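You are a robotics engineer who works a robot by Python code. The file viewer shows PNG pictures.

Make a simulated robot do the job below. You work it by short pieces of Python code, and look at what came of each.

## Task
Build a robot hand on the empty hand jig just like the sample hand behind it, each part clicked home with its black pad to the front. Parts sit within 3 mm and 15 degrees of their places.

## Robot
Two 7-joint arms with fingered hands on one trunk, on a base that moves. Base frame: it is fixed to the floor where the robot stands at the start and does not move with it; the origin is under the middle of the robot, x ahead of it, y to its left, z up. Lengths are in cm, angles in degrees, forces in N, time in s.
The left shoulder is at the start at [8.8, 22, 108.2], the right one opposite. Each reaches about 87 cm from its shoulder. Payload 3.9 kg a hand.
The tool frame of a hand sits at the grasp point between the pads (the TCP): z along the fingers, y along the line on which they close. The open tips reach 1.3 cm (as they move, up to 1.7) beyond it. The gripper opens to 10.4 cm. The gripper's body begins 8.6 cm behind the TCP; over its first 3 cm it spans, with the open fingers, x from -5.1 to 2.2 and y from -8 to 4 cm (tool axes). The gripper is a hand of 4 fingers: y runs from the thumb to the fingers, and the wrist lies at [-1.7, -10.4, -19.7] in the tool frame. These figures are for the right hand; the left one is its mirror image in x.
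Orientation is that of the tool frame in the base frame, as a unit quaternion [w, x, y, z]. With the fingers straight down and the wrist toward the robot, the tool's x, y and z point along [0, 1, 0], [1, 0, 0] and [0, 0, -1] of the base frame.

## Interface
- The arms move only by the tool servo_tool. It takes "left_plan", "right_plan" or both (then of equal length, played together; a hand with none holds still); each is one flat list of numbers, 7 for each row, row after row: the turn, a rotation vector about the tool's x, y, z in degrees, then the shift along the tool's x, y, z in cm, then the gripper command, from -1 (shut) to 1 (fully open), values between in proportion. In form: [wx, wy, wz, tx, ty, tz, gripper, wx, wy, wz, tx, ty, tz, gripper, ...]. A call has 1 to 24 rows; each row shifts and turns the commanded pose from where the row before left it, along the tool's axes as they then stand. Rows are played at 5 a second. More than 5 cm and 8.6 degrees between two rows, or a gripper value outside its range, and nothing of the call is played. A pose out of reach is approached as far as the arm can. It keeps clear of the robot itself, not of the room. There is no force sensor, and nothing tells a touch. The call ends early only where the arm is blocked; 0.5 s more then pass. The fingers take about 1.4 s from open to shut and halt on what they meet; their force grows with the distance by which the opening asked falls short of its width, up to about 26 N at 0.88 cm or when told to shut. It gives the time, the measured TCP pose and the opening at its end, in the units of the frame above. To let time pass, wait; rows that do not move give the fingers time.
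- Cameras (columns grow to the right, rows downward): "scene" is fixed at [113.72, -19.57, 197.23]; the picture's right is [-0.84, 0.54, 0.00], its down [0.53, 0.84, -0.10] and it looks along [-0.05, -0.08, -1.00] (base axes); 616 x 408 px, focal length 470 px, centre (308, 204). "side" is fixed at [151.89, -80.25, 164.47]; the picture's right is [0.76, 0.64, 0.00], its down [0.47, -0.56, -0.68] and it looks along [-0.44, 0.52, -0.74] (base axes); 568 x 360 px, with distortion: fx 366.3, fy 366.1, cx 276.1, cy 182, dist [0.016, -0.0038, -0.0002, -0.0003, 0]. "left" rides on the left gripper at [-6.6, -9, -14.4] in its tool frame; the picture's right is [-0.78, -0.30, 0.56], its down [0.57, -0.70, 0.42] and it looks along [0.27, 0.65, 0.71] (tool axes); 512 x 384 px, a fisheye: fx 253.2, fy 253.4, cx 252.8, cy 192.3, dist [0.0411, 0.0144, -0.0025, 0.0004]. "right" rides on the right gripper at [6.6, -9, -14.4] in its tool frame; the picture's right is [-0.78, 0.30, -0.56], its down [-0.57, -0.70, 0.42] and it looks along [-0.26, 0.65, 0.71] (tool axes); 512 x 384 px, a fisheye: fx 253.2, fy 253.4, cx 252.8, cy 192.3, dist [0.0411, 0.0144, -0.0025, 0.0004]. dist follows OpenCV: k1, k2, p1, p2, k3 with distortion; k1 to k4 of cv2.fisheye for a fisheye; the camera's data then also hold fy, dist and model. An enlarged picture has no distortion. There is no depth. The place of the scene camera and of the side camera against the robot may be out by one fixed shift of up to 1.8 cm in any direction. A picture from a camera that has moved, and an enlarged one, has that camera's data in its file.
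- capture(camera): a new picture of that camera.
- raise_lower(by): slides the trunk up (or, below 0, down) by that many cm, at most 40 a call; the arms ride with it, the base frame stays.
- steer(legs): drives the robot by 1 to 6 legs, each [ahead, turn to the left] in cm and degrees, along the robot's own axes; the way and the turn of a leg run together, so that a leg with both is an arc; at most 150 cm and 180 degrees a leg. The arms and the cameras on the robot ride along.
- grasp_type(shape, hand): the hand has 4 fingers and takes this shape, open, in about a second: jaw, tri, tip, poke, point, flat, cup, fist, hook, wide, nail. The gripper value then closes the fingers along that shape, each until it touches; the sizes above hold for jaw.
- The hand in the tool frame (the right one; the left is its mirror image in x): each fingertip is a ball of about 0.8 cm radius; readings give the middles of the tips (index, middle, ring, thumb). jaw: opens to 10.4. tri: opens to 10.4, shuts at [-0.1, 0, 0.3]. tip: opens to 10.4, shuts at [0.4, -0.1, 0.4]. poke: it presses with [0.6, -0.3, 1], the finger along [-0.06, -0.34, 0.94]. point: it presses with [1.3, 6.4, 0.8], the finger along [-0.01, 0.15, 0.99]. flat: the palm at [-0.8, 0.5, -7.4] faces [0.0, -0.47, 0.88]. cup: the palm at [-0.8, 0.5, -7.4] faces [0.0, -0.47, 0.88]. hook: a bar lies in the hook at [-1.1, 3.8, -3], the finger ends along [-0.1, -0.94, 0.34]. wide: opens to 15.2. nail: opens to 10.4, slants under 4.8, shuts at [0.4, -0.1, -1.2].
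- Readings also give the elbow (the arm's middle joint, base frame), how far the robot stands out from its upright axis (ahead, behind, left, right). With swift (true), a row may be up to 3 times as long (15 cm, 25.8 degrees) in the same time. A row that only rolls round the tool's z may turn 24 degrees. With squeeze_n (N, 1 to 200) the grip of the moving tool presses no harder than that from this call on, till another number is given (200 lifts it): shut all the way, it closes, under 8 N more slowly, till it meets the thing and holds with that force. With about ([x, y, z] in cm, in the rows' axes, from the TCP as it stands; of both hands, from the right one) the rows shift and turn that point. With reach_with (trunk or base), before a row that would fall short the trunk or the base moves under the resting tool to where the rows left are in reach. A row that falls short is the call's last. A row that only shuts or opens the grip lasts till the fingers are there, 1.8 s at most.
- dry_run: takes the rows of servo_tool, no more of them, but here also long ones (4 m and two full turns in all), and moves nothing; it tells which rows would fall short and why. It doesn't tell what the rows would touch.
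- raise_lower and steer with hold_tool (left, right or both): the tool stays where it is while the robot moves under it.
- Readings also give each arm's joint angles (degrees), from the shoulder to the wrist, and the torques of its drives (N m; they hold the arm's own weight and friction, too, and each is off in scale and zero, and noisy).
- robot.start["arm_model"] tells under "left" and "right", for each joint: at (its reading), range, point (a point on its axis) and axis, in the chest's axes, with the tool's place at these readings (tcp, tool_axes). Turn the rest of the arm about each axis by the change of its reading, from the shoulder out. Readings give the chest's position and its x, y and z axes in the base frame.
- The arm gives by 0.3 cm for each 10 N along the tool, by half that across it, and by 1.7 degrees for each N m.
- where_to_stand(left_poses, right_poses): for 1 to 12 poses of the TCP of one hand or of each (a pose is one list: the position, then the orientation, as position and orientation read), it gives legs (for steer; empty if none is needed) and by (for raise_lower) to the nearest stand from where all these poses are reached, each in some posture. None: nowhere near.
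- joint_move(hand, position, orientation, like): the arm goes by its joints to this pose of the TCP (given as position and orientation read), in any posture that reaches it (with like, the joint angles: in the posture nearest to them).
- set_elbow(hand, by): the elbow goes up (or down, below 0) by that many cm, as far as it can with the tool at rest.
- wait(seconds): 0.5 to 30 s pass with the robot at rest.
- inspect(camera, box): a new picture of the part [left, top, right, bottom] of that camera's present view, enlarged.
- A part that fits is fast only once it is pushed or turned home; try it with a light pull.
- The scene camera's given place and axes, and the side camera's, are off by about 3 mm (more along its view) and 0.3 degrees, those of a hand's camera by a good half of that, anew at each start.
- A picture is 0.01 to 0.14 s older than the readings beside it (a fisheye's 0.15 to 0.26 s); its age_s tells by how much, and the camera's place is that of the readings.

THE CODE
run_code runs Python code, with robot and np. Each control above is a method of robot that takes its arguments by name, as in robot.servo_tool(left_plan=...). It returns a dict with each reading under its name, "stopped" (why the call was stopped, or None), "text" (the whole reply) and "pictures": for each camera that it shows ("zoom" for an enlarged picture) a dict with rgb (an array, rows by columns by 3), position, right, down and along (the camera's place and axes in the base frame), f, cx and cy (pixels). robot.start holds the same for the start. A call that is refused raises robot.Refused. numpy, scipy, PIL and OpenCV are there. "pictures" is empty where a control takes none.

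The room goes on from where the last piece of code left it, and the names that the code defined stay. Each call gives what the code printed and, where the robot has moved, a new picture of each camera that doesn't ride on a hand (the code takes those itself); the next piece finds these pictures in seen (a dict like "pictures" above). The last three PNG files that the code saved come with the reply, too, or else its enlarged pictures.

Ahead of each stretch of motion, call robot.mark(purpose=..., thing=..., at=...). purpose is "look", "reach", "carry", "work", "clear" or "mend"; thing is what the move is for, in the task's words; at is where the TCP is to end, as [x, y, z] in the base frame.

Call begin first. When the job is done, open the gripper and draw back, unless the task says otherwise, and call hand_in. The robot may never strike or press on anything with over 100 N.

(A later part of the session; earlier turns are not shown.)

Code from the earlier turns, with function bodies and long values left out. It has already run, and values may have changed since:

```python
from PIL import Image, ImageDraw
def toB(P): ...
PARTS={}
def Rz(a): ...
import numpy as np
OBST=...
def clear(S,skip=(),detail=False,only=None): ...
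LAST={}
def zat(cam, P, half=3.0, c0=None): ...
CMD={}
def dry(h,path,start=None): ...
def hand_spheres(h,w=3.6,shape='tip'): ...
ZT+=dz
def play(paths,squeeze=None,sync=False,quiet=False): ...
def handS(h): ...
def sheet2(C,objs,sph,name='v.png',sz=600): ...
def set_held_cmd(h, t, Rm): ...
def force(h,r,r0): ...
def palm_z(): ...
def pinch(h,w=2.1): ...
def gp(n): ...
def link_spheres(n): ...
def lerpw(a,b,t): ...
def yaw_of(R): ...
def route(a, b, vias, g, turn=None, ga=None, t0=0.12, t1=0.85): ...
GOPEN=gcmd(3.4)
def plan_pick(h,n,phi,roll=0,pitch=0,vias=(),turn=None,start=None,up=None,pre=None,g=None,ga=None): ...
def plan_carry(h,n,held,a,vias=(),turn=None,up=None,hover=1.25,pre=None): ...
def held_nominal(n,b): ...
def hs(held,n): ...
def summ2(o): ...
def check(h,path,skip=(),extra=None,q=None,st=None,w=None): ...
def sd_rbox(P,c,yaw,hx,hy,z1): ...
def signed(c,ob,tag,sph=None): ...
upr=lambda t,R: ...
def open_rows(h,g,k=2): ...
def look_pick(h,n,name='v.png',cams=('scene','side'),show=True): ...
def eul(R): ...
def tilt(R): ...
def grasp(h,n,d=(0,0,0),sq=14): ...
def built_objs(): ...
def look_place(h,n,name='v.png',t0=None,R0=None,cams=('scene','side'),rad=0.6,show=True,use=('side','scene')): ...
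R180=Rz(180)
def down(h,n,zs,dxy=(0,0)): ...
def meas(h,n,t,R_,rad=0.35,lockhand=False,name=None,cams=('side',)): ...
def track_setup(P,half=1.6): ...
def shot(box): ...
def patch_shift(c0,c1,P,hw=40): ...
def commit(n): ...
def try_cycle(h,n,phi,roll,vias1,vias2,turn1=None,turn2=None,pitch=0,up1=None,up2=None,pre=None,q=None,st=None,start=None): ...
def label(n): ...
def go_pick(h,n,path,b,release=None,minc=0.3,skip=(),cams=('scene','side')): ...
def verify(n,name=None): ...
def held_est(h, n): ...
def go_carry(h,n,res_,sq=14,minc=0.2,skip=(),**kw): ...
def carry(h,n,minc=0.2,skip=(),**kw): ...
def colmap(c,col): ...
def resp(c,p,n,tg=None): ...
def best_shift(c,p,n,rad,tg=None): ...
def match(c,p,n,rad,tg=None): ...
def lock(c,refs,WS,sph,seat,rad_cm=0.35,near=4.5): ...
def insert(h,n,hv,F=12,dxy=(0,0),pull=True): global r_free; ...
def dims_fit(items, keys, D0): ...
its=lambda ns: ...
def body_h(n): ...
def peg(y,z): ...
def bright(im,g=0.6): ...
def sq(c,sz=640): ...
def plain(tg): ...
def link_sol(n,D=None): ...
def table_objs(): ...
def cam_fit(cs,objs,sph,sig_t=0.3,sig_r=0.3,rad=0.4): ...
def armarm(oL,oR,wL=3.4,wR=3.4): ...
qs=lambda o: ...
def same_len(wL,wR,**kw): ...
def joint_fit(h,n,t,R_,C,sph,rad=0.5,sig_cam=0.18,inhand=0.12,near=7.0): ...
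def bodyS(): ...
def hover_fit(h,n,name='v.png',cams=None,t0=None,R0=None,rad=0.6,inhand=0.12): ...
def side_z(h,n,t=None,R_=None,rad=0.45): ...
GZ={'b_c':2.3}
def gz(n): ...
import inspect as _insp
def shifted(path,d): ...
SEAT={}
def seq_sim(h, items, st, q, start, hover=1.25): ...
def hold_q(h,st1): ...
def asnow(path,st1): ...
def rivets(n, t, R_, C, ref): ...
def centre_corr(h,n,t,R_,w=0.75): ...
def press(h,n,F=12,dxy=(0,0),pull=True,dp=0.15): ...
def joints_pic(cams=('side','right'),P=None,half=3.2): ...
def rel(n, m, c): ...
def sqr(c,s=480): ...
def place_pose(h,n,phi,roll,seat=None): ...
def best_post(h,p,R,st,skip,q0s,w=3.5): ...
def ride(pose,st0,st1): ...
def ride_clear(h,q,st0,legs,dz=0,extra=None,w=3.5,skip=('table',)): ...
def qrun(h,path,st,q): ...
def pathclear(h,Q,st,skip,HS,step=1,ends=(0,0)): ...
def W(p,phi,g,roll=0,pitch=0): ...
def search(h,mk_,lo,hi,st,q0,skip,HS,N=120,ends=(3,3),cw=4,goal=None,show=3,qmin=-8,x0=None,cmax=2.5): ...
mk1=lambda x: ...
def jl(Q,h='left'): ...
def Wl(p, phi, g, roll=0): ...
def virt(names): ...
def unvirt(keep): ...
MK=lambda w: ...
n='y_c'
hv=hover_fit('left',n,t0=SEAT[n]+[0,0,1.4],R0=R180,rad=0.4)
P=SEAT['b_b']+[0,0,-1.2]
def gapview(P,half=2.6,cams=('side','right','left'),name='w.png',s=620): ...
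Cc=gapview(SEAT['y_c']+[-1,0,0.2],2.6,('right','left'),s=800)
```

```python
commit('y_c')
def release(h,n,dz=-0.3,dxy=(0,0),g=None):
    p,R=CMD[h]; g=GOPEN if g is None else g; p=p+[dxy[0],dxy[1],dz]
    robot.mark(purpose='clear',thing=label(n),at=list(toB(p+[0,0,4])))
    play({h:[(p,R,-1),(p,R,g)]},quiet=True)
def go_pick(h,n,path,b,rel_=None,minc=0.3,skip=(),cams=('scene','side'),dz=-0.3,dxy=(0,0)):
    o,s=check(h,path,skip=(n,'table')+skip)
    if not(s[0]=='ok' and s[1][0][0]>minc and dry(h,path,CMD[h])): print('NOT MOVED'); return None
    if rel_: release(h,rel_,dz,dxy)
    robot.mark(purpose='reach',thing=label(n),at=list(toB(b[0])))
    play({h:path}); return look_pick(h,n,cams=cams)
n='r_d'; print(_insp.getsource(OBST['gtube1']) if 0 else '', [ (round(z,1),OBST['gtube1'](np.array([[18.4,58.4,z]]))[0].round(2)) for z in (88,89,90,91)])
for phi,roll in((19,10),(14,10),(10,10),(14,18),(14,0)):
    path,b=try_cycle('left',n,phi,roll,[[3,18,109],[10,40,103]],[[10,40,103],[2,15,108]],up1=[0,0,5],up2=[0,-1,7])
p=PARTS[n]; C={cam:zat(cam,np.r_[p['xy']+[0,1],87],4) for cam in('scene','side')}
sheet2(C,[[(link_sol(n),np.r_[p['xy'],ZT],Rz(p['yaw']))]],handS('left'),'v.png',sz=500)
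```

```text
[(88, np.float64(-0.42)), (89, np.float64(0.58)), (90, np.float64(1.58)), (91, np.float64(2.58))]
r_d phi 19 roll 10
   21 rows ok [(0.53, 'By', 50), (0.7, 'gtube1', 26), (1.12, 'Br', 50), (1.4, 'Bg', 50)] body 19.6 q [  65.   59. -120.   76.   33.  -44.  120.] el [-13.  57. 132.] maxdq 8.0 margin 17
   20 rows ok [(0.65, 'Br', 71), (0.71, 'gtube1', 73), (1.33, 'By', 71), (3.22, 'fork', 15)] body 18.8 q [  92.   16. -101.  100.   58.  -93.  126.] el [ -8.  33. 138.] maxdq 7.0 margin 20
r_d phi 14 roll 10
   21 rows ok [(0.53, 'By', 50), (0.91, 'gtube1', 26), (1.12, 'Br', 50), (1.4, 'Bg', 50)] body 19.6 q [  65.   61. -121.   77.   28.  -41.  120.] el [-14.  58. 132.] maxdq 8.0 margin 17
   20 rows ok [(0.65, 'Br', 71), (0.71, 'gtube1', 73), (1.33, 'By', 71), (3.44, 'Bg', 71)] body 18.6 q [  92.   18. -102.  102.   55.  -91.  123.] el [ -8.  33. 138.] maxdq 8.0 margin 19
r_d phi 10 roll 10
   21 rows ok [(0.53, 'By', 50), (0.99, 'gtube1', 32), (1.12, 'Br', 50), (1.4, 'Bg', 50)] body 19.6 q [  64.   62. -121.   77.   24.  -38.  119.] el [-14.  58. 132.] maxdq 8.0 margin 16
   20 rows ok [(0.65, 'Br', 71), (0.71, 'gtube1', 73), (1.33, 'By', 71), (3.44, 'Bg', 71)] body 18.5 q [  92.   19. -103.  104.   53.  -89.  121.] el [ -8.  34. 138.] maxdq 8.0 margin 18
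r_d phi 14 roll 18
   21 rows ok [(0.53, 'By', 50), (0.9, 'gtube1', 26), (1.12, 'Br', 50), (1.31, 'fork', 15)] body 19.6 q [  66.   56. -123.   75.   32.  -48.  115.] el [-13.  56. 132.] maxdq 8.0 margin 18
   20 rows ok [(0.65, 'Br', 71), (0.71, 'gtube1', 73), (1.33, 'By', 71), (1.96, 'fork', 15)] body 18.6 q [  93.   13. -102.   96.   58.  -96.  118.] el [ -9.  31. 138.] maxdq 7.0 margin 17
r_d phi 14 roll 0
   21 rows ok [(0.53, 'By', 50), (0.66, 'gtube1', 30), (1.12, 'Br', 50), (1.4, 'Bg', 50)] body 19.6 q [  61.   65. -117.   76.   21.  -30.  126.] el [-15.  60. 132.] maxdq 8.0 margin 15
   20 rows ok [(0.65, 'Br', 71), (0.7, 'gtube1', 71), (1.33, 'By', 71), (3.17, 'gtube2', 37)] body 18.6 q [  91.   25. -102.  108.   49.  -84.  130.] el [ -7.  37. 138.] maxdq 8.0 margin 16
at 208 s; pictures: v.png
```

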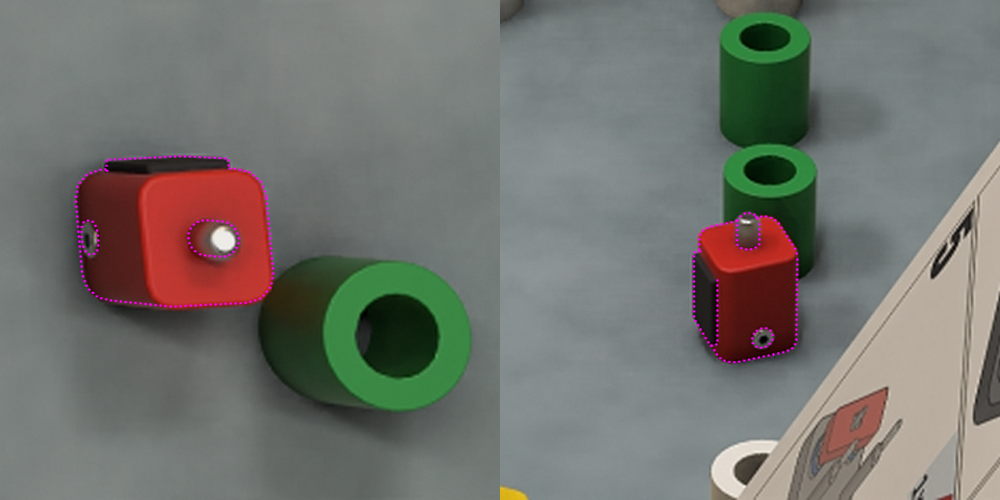

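```python
path,b=try_cycle('left',n,13,10,[[3,18,109],[10,40,103]],[[10,40,103],[2,15,108]],up1=[0,0,5],up2=[0,-1,7])
res_=go_pick('left',n,path,b,rel_='y_c',dz=-0.3,dxy=(0,-0.08))
verify('y_c'); Cc=gapview(SEAT['y_c']+[0,0,0.5],4.5,('right','side'),s=700)
```

```text
r_d phi 13 roll 10
   21 rows ok [(0.53, 'By', 50), (0.95, 'gtube1', 26), (1.12, 'Br', 50), (1.4, 'Bg', 50)] body 19.6 q [  64.   61. -121.   77.   27.  -40.  120.] el [-14.  58. 132.] maxdq 8.0 margin 17
   20 rows ok [(0.65, 'Br', 71), (0.71, 'gtube1', 73), (1.33, 'By', 71), (3.44, 'Bg', 71)] body 18.5 q [  92.   18. -102.  103.   54.  -90.  123.] el [ -8.  34. 138.] maxdq 8.0 margin 19
   21 rows ok [(0.53, 'By', 50), (0.95, 'gtube1', 26), (1.12, 'Br', 50), (1.4, 'Bg', 50)] body 19.6 q [  64.   61. -121.   77.   27.  -40.  120.] el [-14.  58. 132.] maxdq 8.0 margin 17
t=214.3 left p [17.71 55.85 86.92] err (array([ 0.02, -0.16, -0.13]), array([-0.07,  0.07, -0.33])) w 3.61 q [  64.   61. -120.   77.   27.  -40.  119.] el [-14.  58. 132.] st [-48.59  20.28  -8.68 136.18] [(0.5, 'table', 50), (0.56, 'r_d', 26), (0.91, 'gtube1', 32)]
hand cam: link off map [-0.   -0.11] yaw -159.3/-160.9 [(('left', 265, 0.81), 0.14)] tips in link frame [[-2.5, 0.45, 1.34], [2.58, -0.03, 1.27]]
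verify y_c [ 0.07 -0.01  0.06] [ -1.    0.4 179. ] [(('scene', 172, 0.64), 0.21), (('side', 138, 0.73), 0.16)]
at 214 s; pictures: scene, side, v.png, w.png
```

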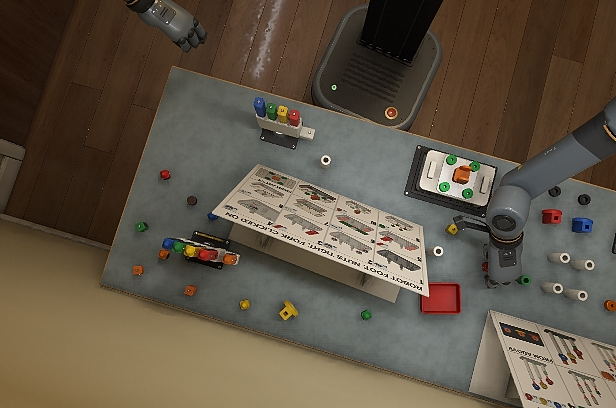

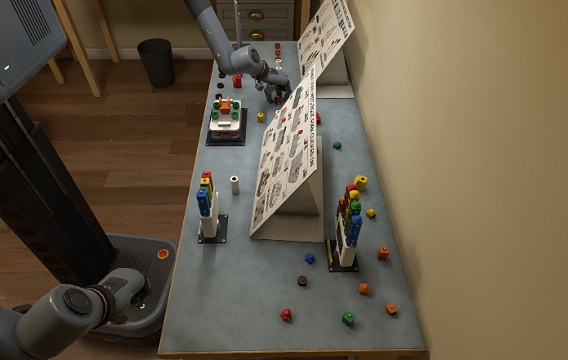

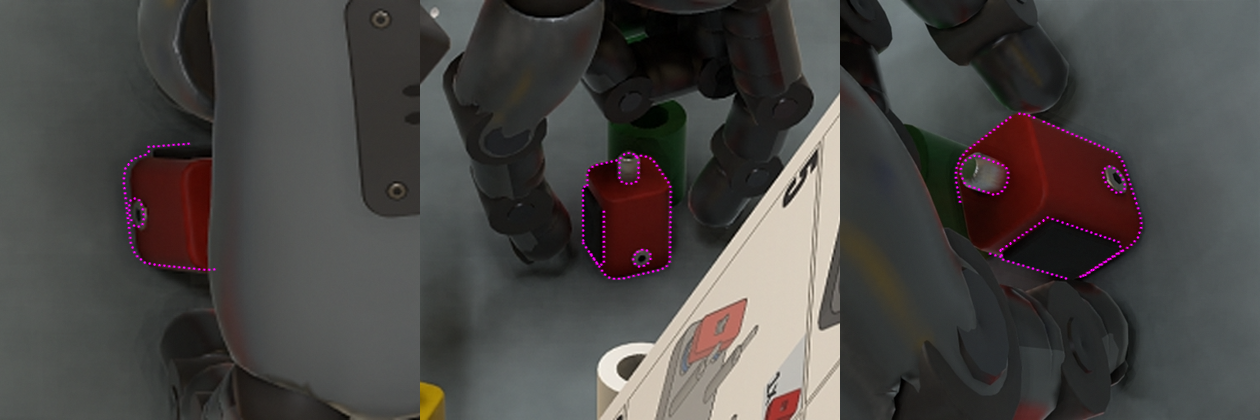

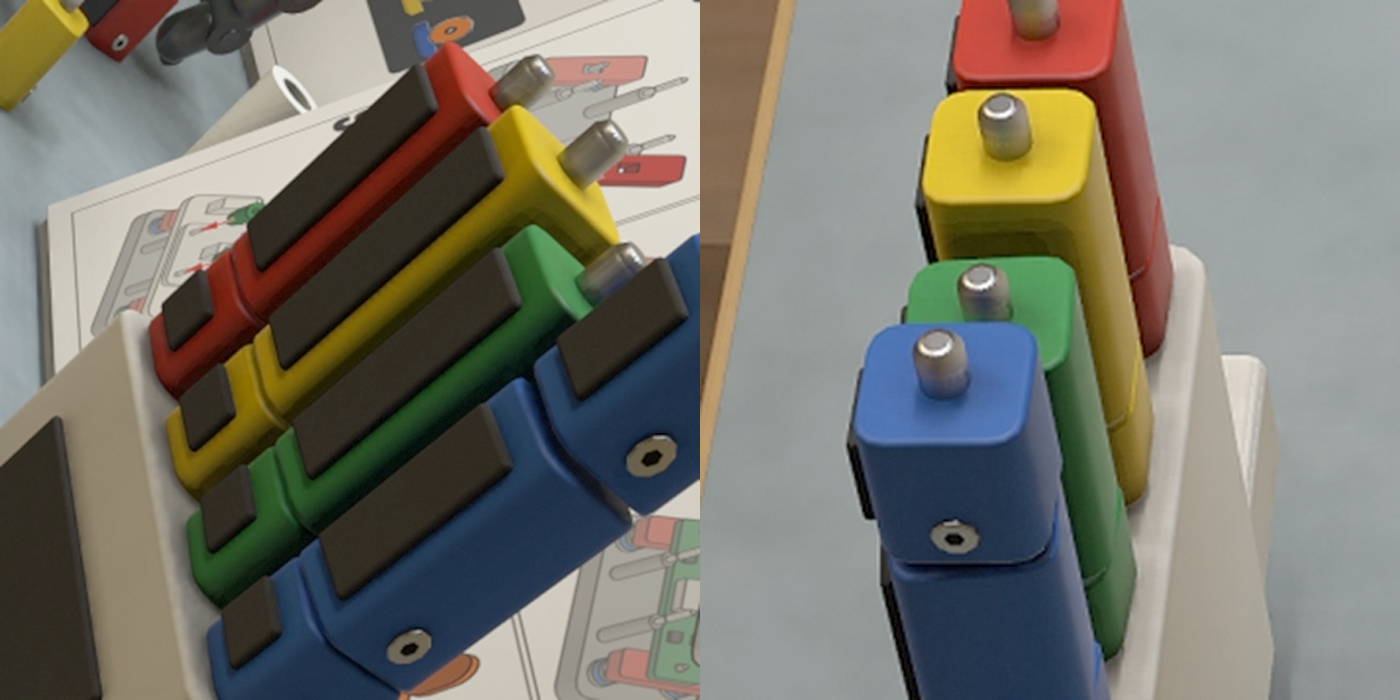

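```python
print(centre_corr('left',n,*res_))
hv=go_carry('left',n,res_,vias=[[10,40,103],[2,15,108]],up=[0,-0.8,7])
```

```text
[0.   0.   0.07]
closed w 2.05 tips [[-0.79, 1.46, 0.32], [0.19, -1.57, 0.22]] link [17.82 55.7  85.34] [ -0.7  -1.5 190.5] [(('left', 168, 0.79), 0.12)] tips in link frame [[-1.58, 0.15, 1.25], [1.6, -0.02, 1.35]]
   20 rows ok [(0.55, 'gtube1', 71), (0.65, 'Br', 71), (1.33, 'By', 71), (3.44, 'Bg', 71)] body 18.9 q [  91.   17. -100.  100.   57.  -93.  127.] el [ -8.  33. 137.] maxdq 7.0 margin 20
t=220.7 left p [ -0.15   3.9  105.35] err (array([ 0.05, -0.16,  0.18]), array([-0.17,  0.1 ,  0.13])) w 2.1 q [  92.   17. -101.  100.   58.  -92.  127.] el [ -8.  33. 138.] st [-48.64  20.2   -8.68 136.19] [(1.95, 'Br', 50), (1.96, 'By', 50), (3.76, 'Bg', 50)]
tips [-0.79, 1.46, 0.32] [0.07, -1.65, 0.22]
link - seat [ 0.13 -0.19  1.46] by cmd [0.  0.  1.4] cam shift {'left': array([-0.08,  0.18, -0.06]), 'right': array([ 0.06,  0.22, -0.09])} tilt x,y / yaw [  0.6   2.7 180.7] 
   [('si-l', 121, 1.0, 0.16), ('le-l', 127, 0.95, 0.17), ('le-r', 373, 0.96, 0.14), ('ri-l', 138, 0.93, 0.13), ('ri-r', 429, 0.93, 0.14)] tips in link [[-1.4, 0.06, 1.35], [1.82, -0.1, 1.36]]
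at 221 s; pictures: scene, side, v.png
```

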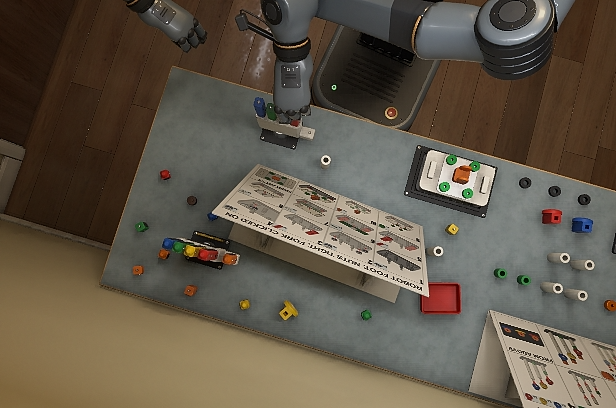

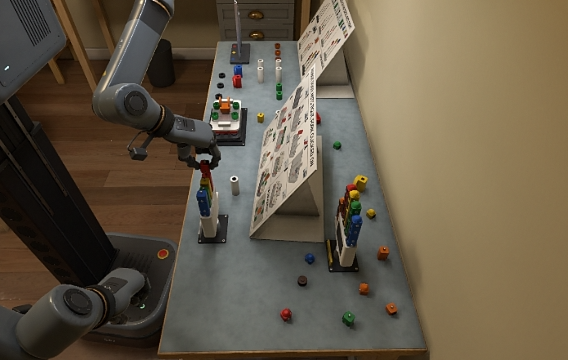

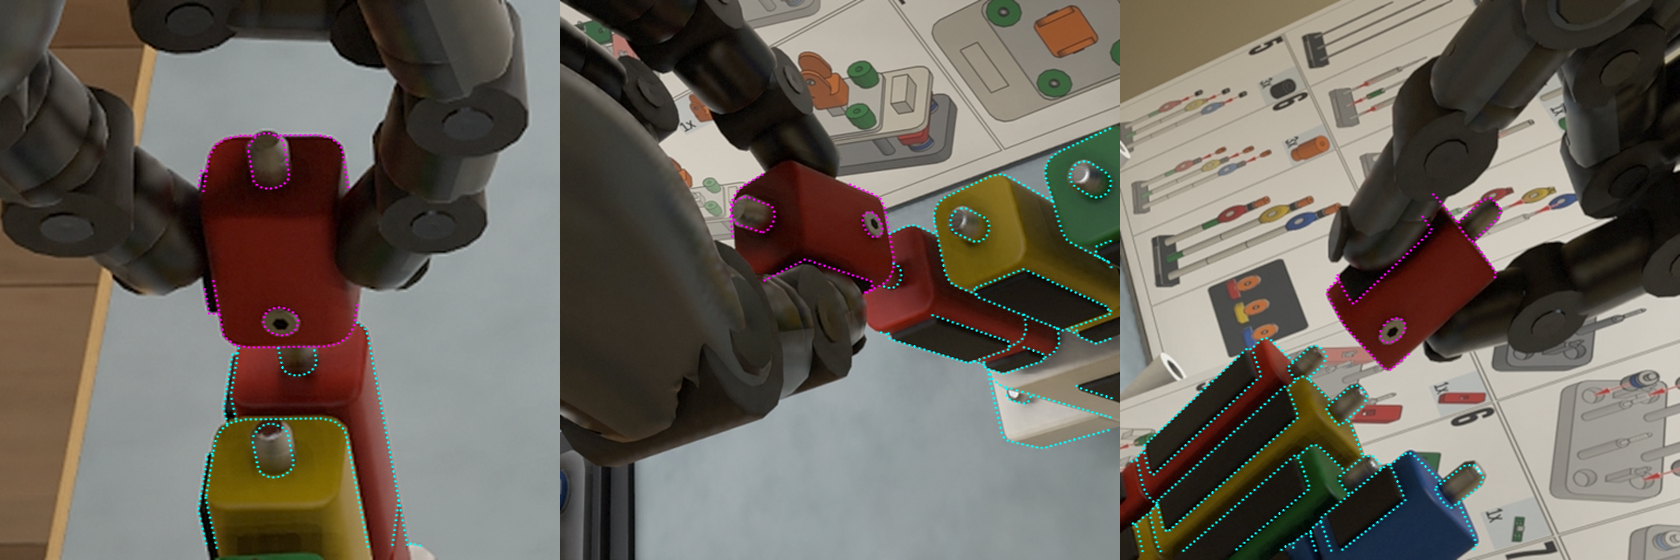

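```python
ok=insert('left',n,hv); Cc=gapview(SEAT[n]+[0,0,0.2],2.6,('right','side'),name='v.png',s=600)
```

```text
on peg: force [ 0.2 -0.  -0.7] lag [ 0.05 -0.11  0.17]
pressed: force [ -1.    1.2 -12.1] lag [ 0.07 -0.2   0.8 ] tips [-0.79, 1.46, 0.32] [0.07, -1.65, 0.22]
   side: link - seat [-0.03  0.    0.03] [ -0.1  -0.  180.1] [(('side', 133, 0.79), 0.19)]
pulled at 0.22: force [-2.4  1.7  1.5] lag [-0.03 -0.12 -0.15] link moved [-0.04 -0.    0.06] [  0.9   0.  181.9]
UNSURE
at 224 s; pictures: scene, side, w.png, v.png
```

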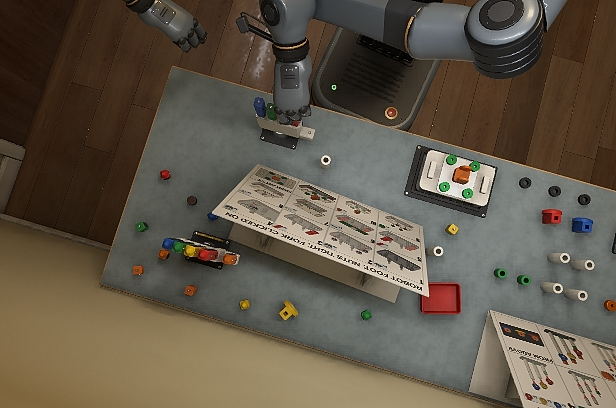

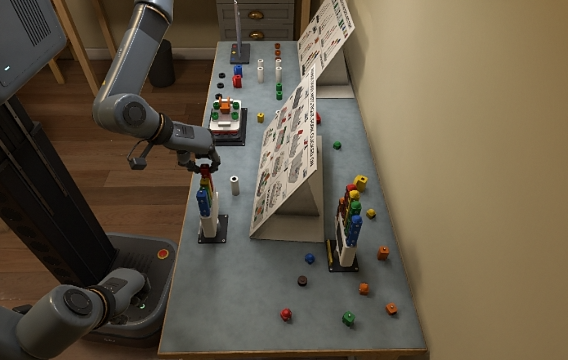

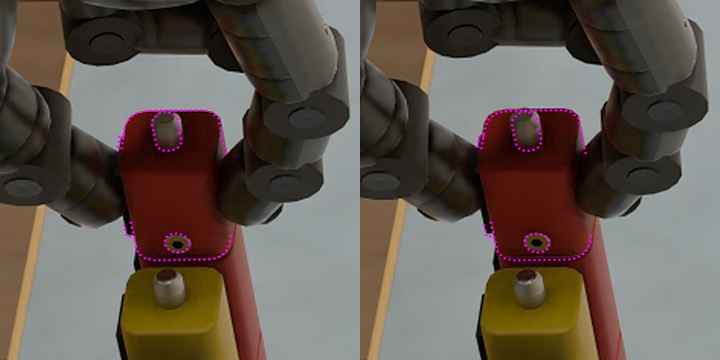

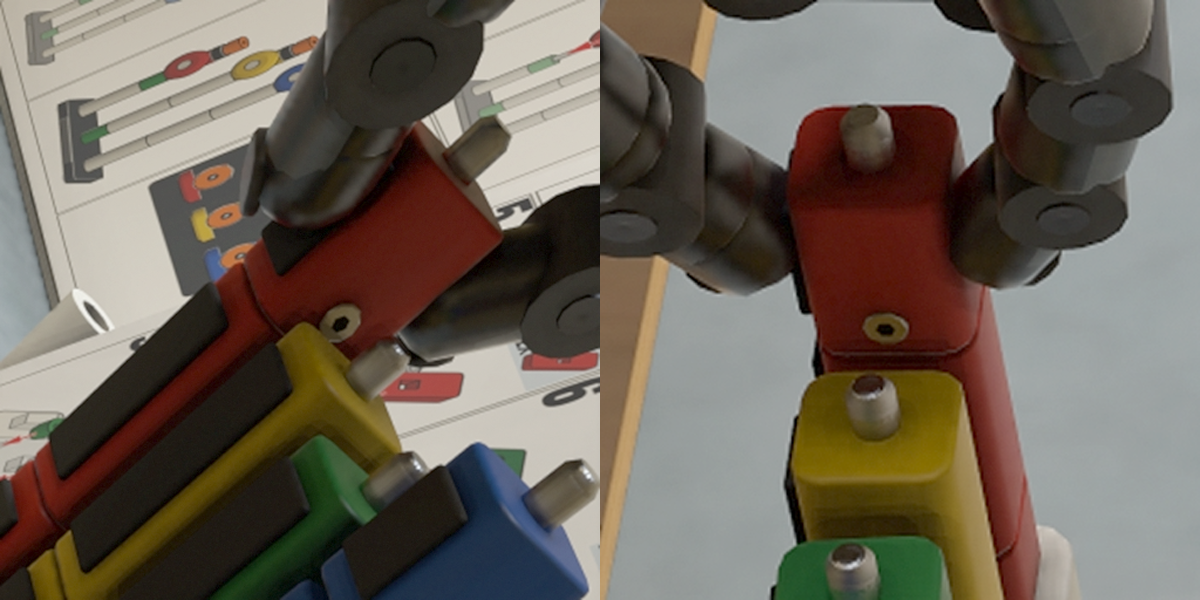

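```python
commit('r_d'); n='y_d'
path,b=try_cycle('left',n,-111,15,[[3,18,110],[9,38,102]],[[9,38,102],[3,16,108],[0,5,109.5]],up1=[0,0,5],up2=[0,0,8])
res_=go_pick('left',n,path,b,rel_='r_d',dz=-0.35,dxy=(0.07,-0.05))
verify('r_d'); Cc=gapview(SEAT['r_d']+[0,-1,0],4.5,('right','side'),s=700)
```

```text
y_d phi -111 roll 15
   21 rows ok [(0.59, 'Br', 26), (1.77, 'tube2', 37), (2.14, 'By', 50), (3.01, 'foot', 18)] body 18.5 q [  55.   60. -111.   55.    4.   50.   30.] el [-16.  59. 129.] maxdq 12.0 margin 12
   21 rows ok [(0.4, 'Br', 71), (0.65, 'By', 71), (1.86, 'Bg', 71), (2.07, 'tube2', 37)] body 18.5 q [  97.    9. -101.   91.   65.  -95.  122.] el [-10.  28. 139.] maxdq 13.0 margin 16
   21 rows ok [(0.59, 'Br', 26), (1.77, 'tube2', 37), (2.14, 'By', 50), (3.01, 'foot', 18)] body 18.5 q [  55.   60. -111.   55.    4.   50.   30.] el [-16.  59. 129.] maxdq 12.0 margin 12
t=230.1 left p [12.01 45.1  87.41] err (array([ 0.  , -0.16,  0.03]), array([-0.33,  0.19, -0.11])) w 3.34 q [  55.   60. -112.   55.    5.   51.   30.] el [-15.  59. 129.] st [-48.66  20.26  -8.68 136.2 ] [(0.33, 'y_d', 50), (0.83, 'table', 50), (1.85, 'tube2', 37)]
hand cam: link off map [0.09 0.23] yaw 66.9/69.2 [(('left', 229, 0.81), 0.08)] tips in link frame [[-2.94, -0.27, 1.81], [2.21, 0.08, 1.66]]
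verify r_d [-0.   -0.01  0.04] [ -0.1   0.8 180.1] [(('scene', 154, 0.73), 0.19), (('side', 180, 0.75), 0.13)]
at 230 s; pictures: scene, side, v.png, w.png
```

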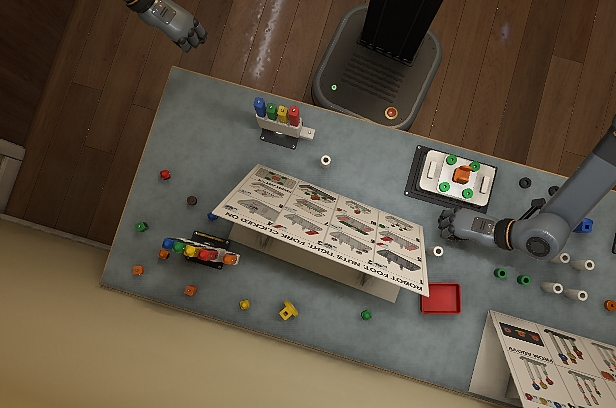

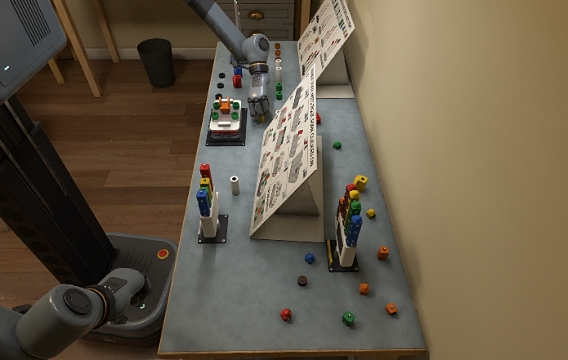

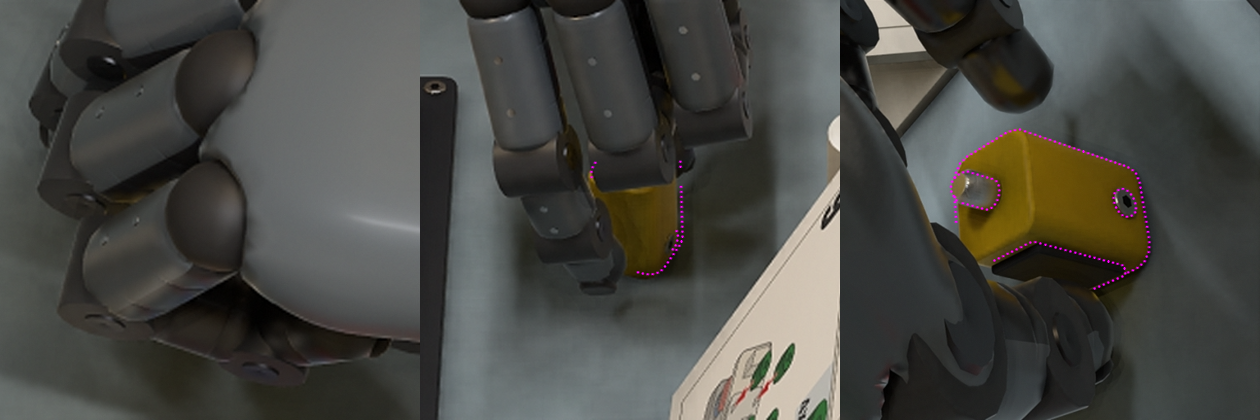

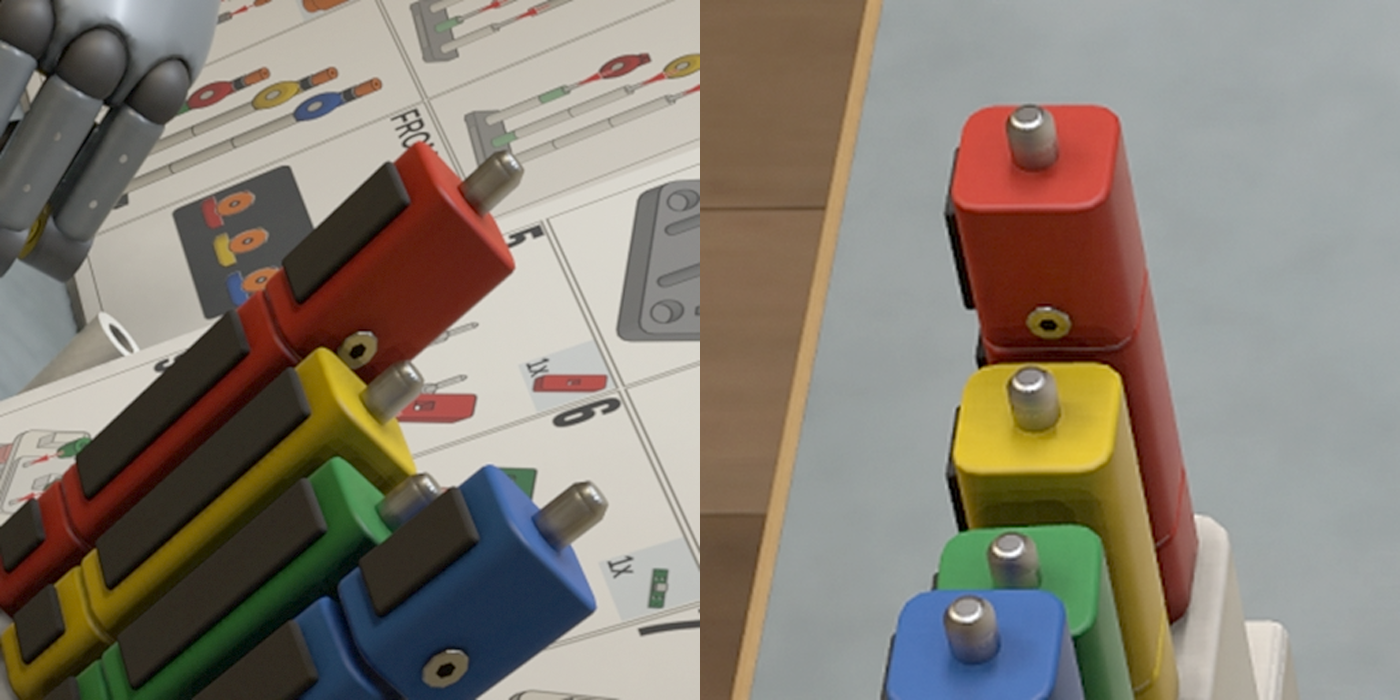

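```python
print(centre_corr('left',n,*res_))
hv=go_carry('left',n,res_,vias=[[9,38,102],[3,16,108.5],[0,4.5,110.5]],up=[0,0,8],pre=[0,-0.5,3.0])
```

```text
[0.06 0.29 0.  ]
closed w 1.63 tips [[-0.78, 1.48, 0.43], [0.09, -1.75, 0.2]] link [11.94 45.56 85.29] [-1.7  1.6 63.6] [(('left', 157, 0.75), 0.08)] tips in link frame [[-1.7, 0.07, 1.54], [1.65, 0.27, 1.73]]
   21 rows ok [(0.4, 'Br', 71), (0.65, 'By', 71), (1.86, 'Bg', 71), (2.03, 'tube2', 37)] body 18.8 q [  98.    9. -103.   91.   67.  -92.  124.] el [-10.  28. 140.] maxdq 12.0 margin 16
t=236.1 left p [ -0.01   1.17 106.1 ] err (array([ 0.09, -0.31,  0.07]), array([-0.14, -0.09,  0.02])) w 1.59 q [  96.    9. -101.   91.   64.  -93.  124.] el [-10.  29. 139.] st [-48.7   20.18  -8.67 136.36] [(1.56, 'Br', 50), (2.21, 'By', 50), (2.87, 'Bg', 50)]
tips [-0.78, 1.48, 0.43] [-0.04, -1.63, 0.18]
link - seat [ 0.13 -0.39  1.66] by cmd [ 0.  -0.   1.4] cam shift {'left': array([0.03, 0.19, 0.14]), 'right': array([ 0.02,  0.14, -0.12])} tilt x,y / yaw [  2.7   1.8 180.2] 
   [('si-l', 129, 0.75, 0.37), ('le-l', 104, 0.94, 0.15), ('le-r', 436, 0.9, 0.15), ('ri-l', 132, 0.93, 0.15), ('ri-r', 644, 0.93, 0.13)] tips in link [[-1.62, -0.02, 1.6], [1.59, 0.02, 1.6]]
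at 236 s; pictures: scene, side, v.png
```

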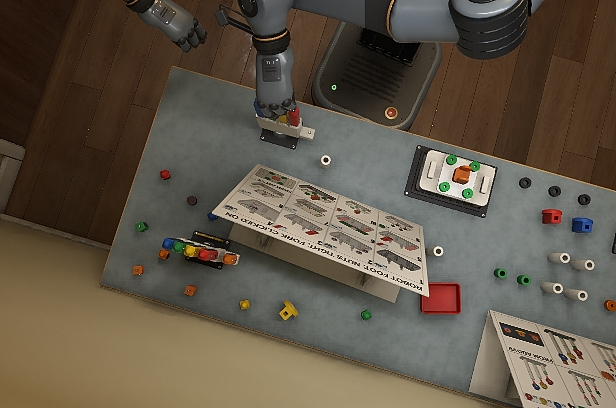

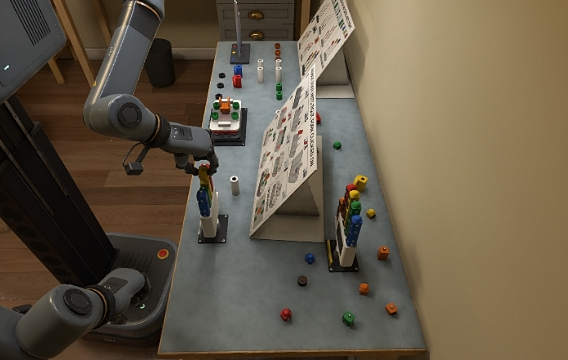

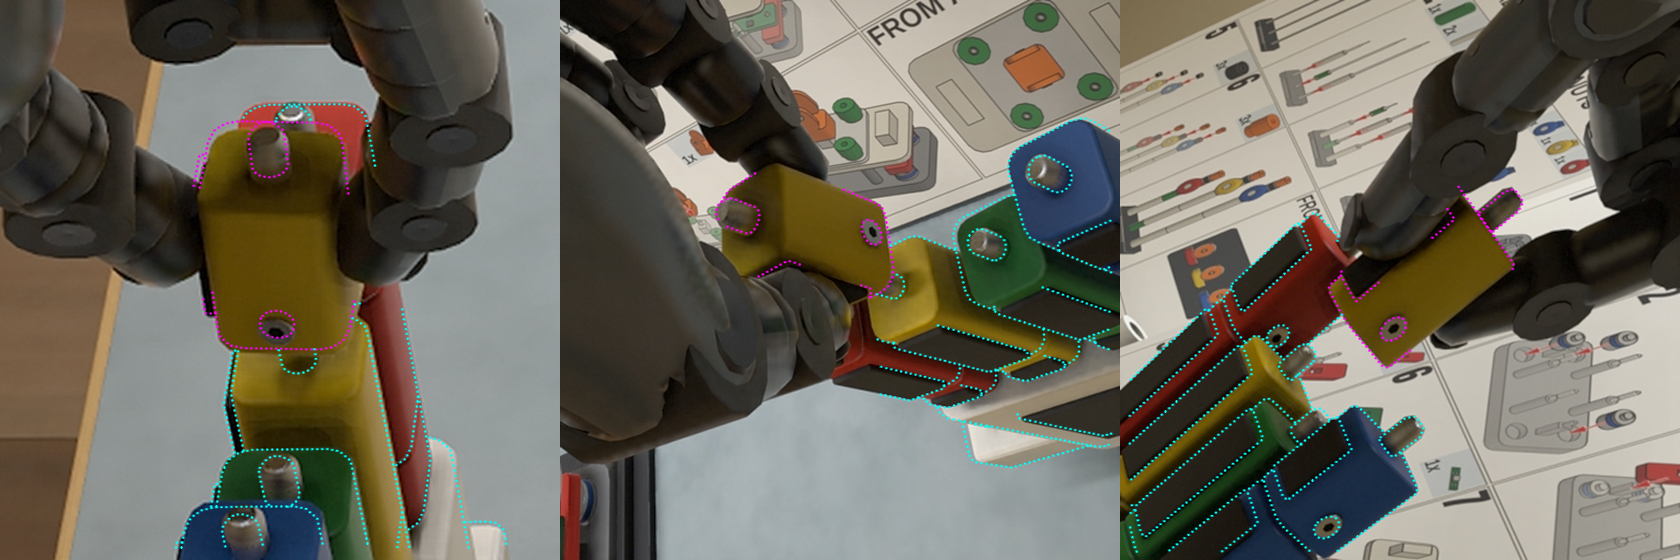

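```python
set_held_cmd('left',hv[0]+[0,-0.04,-0.06],hv[1]); r0=LAST
r=down('left',n,[1.4,1.15]); print(force('left',r,r0)); hv=hover_fit('left',n,t0=SEAT[n]+[0,0,1.15],R0=R180,rad=0.4,inhand=0.25)
```

```text
[-0.4 -0.2 -1.2]
link - seat [0.1  0.   1.16] by cmd [0.   0.   1.15] cam shift {'left': array([-0.02,  0.1 ,  0.03]), 'right': array([ 0.04,  0.21, -0.15])} tilt x,y / yaw [ -0.4   0.5 177.7] 
   [('si-l', 125, 0.95, 0.24), ('le-l', 120, 0.95, 0.21), ('le-r', 512, 0.95, 0.17), ('ri-l', 129, 0.92, 0.17), ('ri-r', 669, 0.89, 0.12)] tips in link [[-1.57, -0.13, 1.58], [1.64, 0.03, 1.6]]
at 237 s; pictures: scene, side, v.png
```

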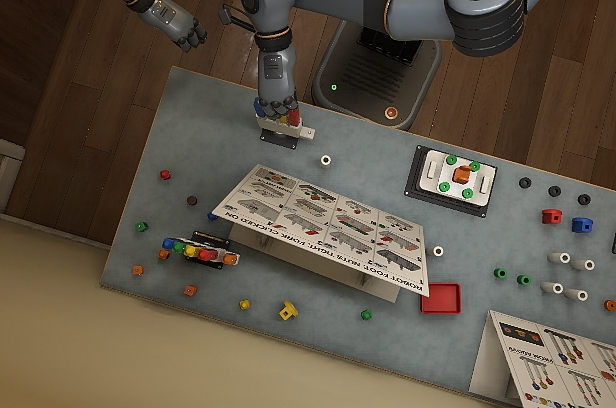

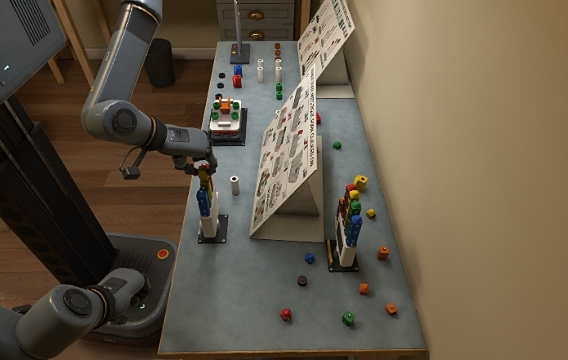

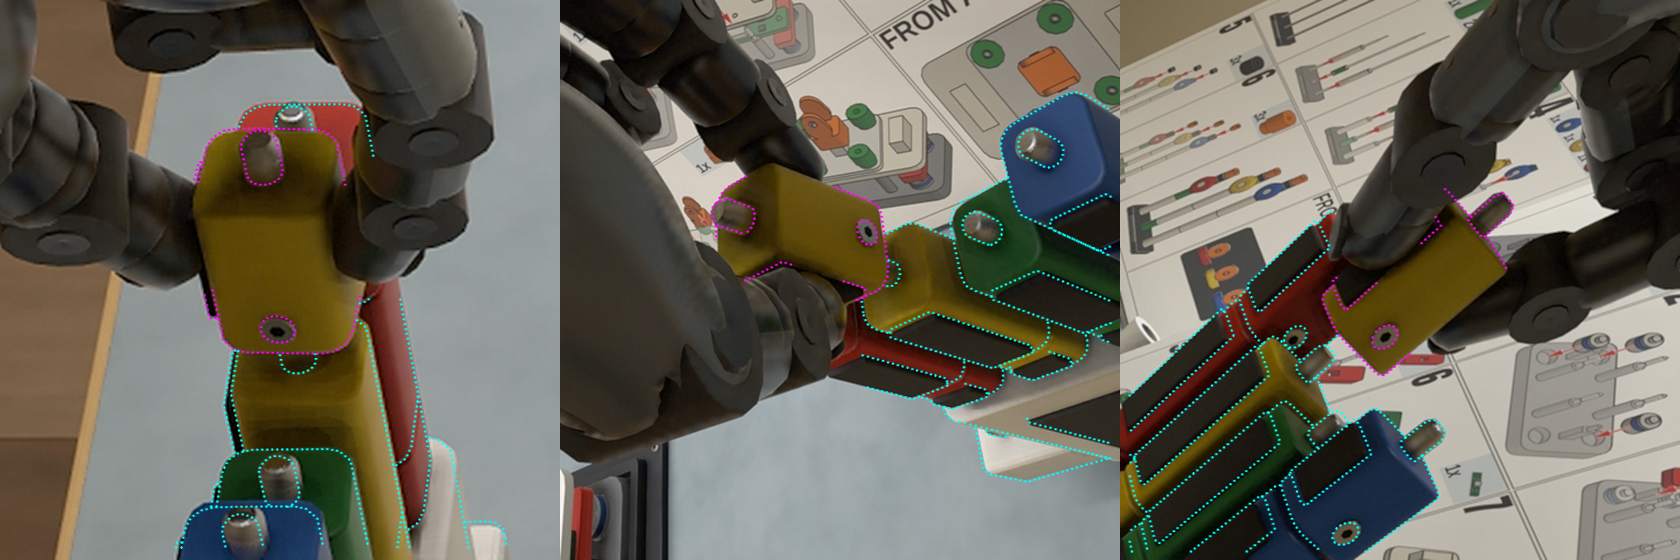

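```python
ok=insert('left',n,(hv[0]+[-0.03,0,0],hv[1])); Cc=gapview(SEAT[n]+[0,0,0.2],2.6,('right','side'),name='v.png',s=600)
```

```text
on peg: force [-0.2  1.5 -0.7] lag [ 0.12 -0.07  0.01]
pressed: force [  1.3   1.5 -14.8] lag [ 0.16 -0.23  0.65] tips [-0.78, 1.48, 0.43] [0.12, -1.67, 0.25]
   side: link - seat [-0.   -0.    0.11] [  1.1   0.  180.8] [(('side', 140, 0.61), 0.12)]
pulled at 0.23: force [0.  1.9 0.5] lag [ 0.15 -0.18  0.05] link moved [-0.01 -0.    0.03] [  1.4   0.  182.1]
UNSURE
at 240 s; pictures: scene, side, w.png, v.png
```

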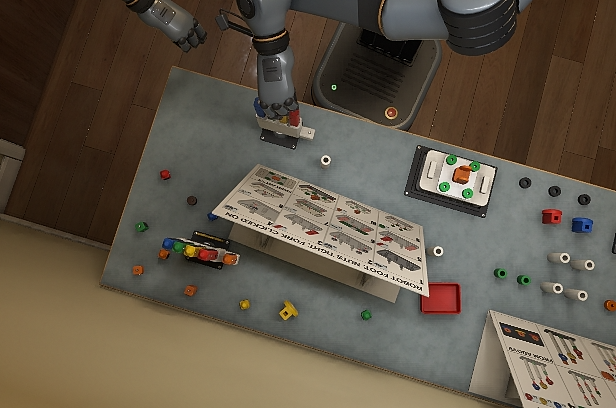

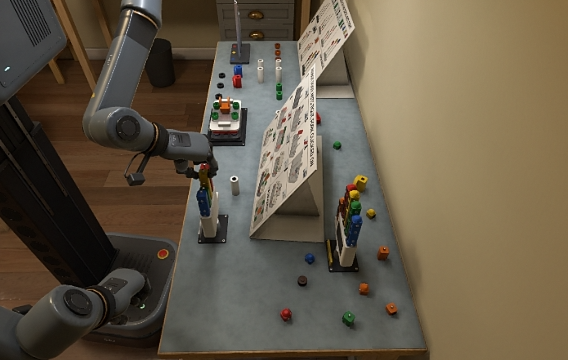

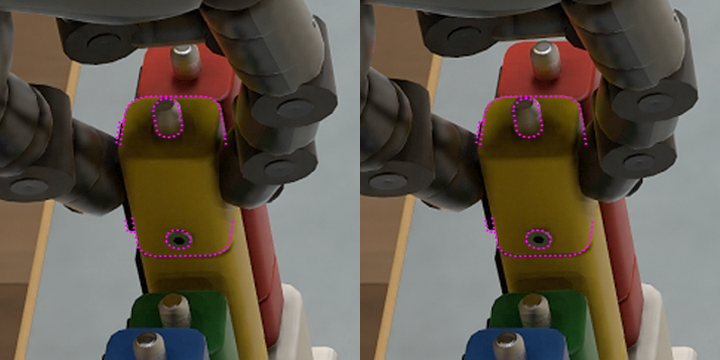

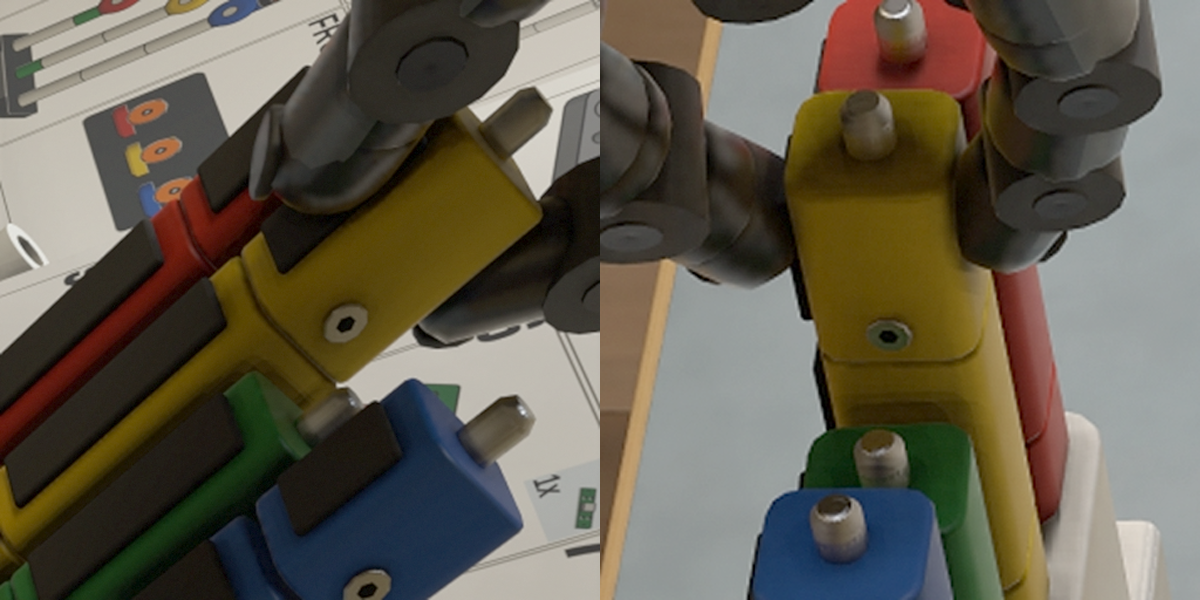

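```python
commit('y_d'); GZ['o_c']=2.7
print({k:v.round(2) for k,v in SEAT.items()})
def hclear(h,pose,skip,w=3.5):
    HS=hand_spheres(h,w); return clear(np.c_[HS[:,:3]@pose[1].T+pose[0],HS[:,3]],skip=skip,detail=True)
OPT={'g_a':[(136,0),(136,-8)],'b_a':[(135,-21),(135,-10),(140,-15),(128,-15)],'y_b':[(-62,6),(-56,0),(-56,15)],'r_a':[(34,0),(34,-10)],'o_a':[(-68,30),(-68,15),(-69,0),(111,0),(103,-20)],'o_c':[(0,54),(0,40),(-5,30),(85,-17),(85,0),(175,0),(175,40),(-95,0),(-95,20)],'o_b':[(88,13),(81,0),(81,13),(81,22)]}
order=['g_a','b_a','y_b','r_a','o_a','o_c','o_b']
for k,m in enumerate(order):
    keep=virt(order[:k])
    try:
        for phi,roll in OPT[m]:
            b,pl=place_pose('right',m,phi,roll); print(m,phi,roll,'pick',hclear('right',b,(m,))[:3],'| place',round(yaw_of(pl[1])),hclear('right',pl,(m,'B'+m[0]),2.1)[:2])
    finally: unvirt(keep)
```

```text
{'b_c': array([-0.17, -3.64, 98.37]), 'b_b': array([ -0.17,  -3.64, 101.67]), 'b_a': array([ -0.17,  -3.64, 103.89]), 'g_c': array([-0.17, -1.14, 98.37]), 'g_a': array([ -0.17,  -1.14, 102.34]), 'g_b': array([ -0.17,  -1.14, 105.05]), 'y_c': array([-0.17,  1.36, 98.36]), 'y_d': array([ -0.17,   1.36, 102.6 ]), 'y_b': array([ -0.17,   1.36, 105.49]), 'r_b': array([-0.17,  3.86, 98.35]), 'r_d': array([ -0.17,   3.86, 102.15]), 'r_a': array([ -0.17,   3.86, 104.71]), 'o_a': array([-0.17,  7.23, 90.95]), 'o_c': array([-0.17,  7.23, 92.49]), 'o_b': array([-0.17,  7.23, 96.13])}
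g_a 136 0 pick [(0.71, 'table', 33), (3.09, 'o_b', 20), (4.52, 'wall', 49)] | place 167 [(0.5, 'By', 16), (0.87, 'Bb', 33)]
g_a 136 -8 pick [(0.69, 'table', 33), (3.88, 'o_b', 20), (6.4, 'o_a', 23)] | place 167 [(0.88, 'Bb', 33), (0.93, 'By', 16)]
b_a 135 -21 pick [(-0.03, 'table', 33), (1.99, 'samplebase', 33), (2.04, 'samplelabel', 32)] | place 169 [(0.91, 'Bg', 33), (3.29, 'By', 33)]
b_a 135 -10 pick [(0.0, 'table', 33), (0.04, 'sample', 46), (1.92, 'samplelabel', 30)] | place 168 [(0.92, 'Bg', 33), (2.84, 'By', 22)]
b_a 140 -15 pick [(-0.01, 'table', 33), (0.59, 'sample', 46), (1.72, 'samplelabel', 30)] | place 174 [(0.77, 'Bg', 33), (3.14, 'By', 33)]
b_a 128 -15 pick [(-0.01, 'table', 33), (1.9, 'sample', 37), (2.18, 'brown', 30)] | place 162 [(0.8, 'Bg', 9), (3.1, 'By', 20)]
y_b -62 6 pick [(0.04, 'table', 9), (1.72, 'wall', 50), (2.61, 'samplethumb', 34)] | place 162 [(1.2, 'Bg', 33), (1.52, 'Br', 9)]
y_b -56 0 pick [(0.03, 'table', 33), (1.49, 'wall', 50), (2.73, 'signal', 27)] | place 168 [(1.34, 'Bg', 9), (1.59, 'Br', 33)]
y_b -56 15 pick [(0.04, 'table', 9), (1.11, 'samplethumb', 35), (2.96, 'sample', 34)] | place 168 [(1.33, 'Bg', 9), (1.6, 'Br', 33)]
r_a 34 0 pick [(0.03, 'table', 33), (4.27, 'brown', 6), (10.76, 'samplebase', 5)] | place 167 [(0.87, 'By', 33), (3.29, 'Bg', 33)]
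r_a 34 -10 pick [(0.0, 'table', 33), (3.99, 'brown', 5), (10.66, 'samplebase', 3)] | place 167 [(0.88, 'By', 33), (3.18, 'Bg', 32)]
o_a -68 30 pick [(-0.68, 'sample', 49), (0.03, 'table', 9), (1.57, 'o_b', 29)] | place 169 [(0.23, 'palm', 33), (1.64, 'Br', 9)]
o_a -68 15 pick [(-3.69, 'sample', 49), (0.04, 'table', 9), (2.09, 'o_b', 30)] | place 168 [(0.22, 'palm', 33), (1.65, 'Br', 9)]
o_a -69 0 pick [(-0.58, 'wall', 50), (-0.4, 'sample', 49), (0.03, 'table', 33)] | place 167 [(0.21, 'palm', 33), (0.23, 'Br', 44)]
o_a 111 0 pick [(-1.36, 'wall', 49), (0.03, 'table', 33), (2.13, 'o_b', 5)] | place -13 [(-1.96, 'Br', 34), (-1.8, 'palm', 22)]
o_a 103 -20 pick [(-0.03, 'table', 33), (1.78, 'o_b', 5), (3.59, 'wall', 20)] | place -19 [(-0.86, 'Br', 20), (-0.78, 'palm', 20)]
o_c 0 54 pick [(0.67, 'table', 20), (0.78, 'sample', 50), (0.88, 'wall', 3)] | place 176 [(1.15, 'palm', 9), (1.5, 'Br', 9)]
o_c 0 40 pick [(-1.99, 'sample', 50), (0.88, 'wall', 3), (1.81, 'table', 9)] | place 174 [(1.15, 'palm', 9), (1.5, 'Br', 9)]
o_c -5 30 pick [(-1.96, 'sample', 50), (1.07, 'wall', 3), (1.81, 'table', 9)] | place 168 [(1.31, 'palm', 33), (1.67, 'Br', 33)]
o_c 85 -17 pick [(0.93, 'sample', 47), (1.76, 'table', 33), (1.94, 'wall', 20)] | place -101 [(-1.6, 'Br', 10), (-1.22, 'palm', 6)]
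o_c 85 0 pick [(0.09, 'wall', 17), (1.22, 'sample', 50), (1.81, 'table', 33)] | place -103 [(-1.92, 'Br', 1), (-1.15, 'palm', 6)]
o_c 175 0 pick [(-9.47, 'wall', 49), (1.81, 'table', 33), (3.32, 'samplebase', 9)] | place -13 [(-1.95, 'Br', 34), (-0.81, 'By', 34)]
o_c 175 40 pick [(-10.58, 'wall', 49), (1.81, 'table', 9), (3.27, 'samplebase', 8)] | place -11 [(-2.32, 'By', 43), (-2.1, 'Bg', 39)]
o_c -95 0 pick [(-5.76, 'wall', 50), (1.81, 'table', 33), (2.74, 'sample', 17)] | place 77 [(-2.47, 'By', 46), (-1.83, 'Br', 44)]
o_c -95 20 pick [(-0.15, 'sample', 34), (0.03, 'wall', 50), (0.37, 'samplethumb', 37)] | place 78 [(-1.89, 'Br', 30), (-1.34, 'palm', 32)]
o_b 88 13 pick [(0.04, 'table', 9), (1.22, 'samplebase', 8), (2.17, 'sample', 6)] | place 174 [(1.14, 'palm', 9), (1.48, 'Br', 9)]
o_b 81 0 pick [(0.03, 'table', 33), (1.32, 'samplebase', 8), (1.97, 'sample', 0)] | place 167 [(0.48, 'Br', 43), (1.32, 'palm', 33)]
o_b 81 13 pick [(0.04, 'table', 9), (1.37, 'samplebase', 8), (2.53, 'sample', 9)] | place 167 [(1.31, 'palm', 33), (1.66, 'Br', 33)]
o_b 81 22 pick [(0.04, 'table', 9), (1.4, 'samplebase', 8), (2.31, 'wall', 49)] | place 167 [(1.31, 'palm', 33), (1.65, 'Br', 33)]
at 240 s; pictures: none, as the robot has not moved
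```

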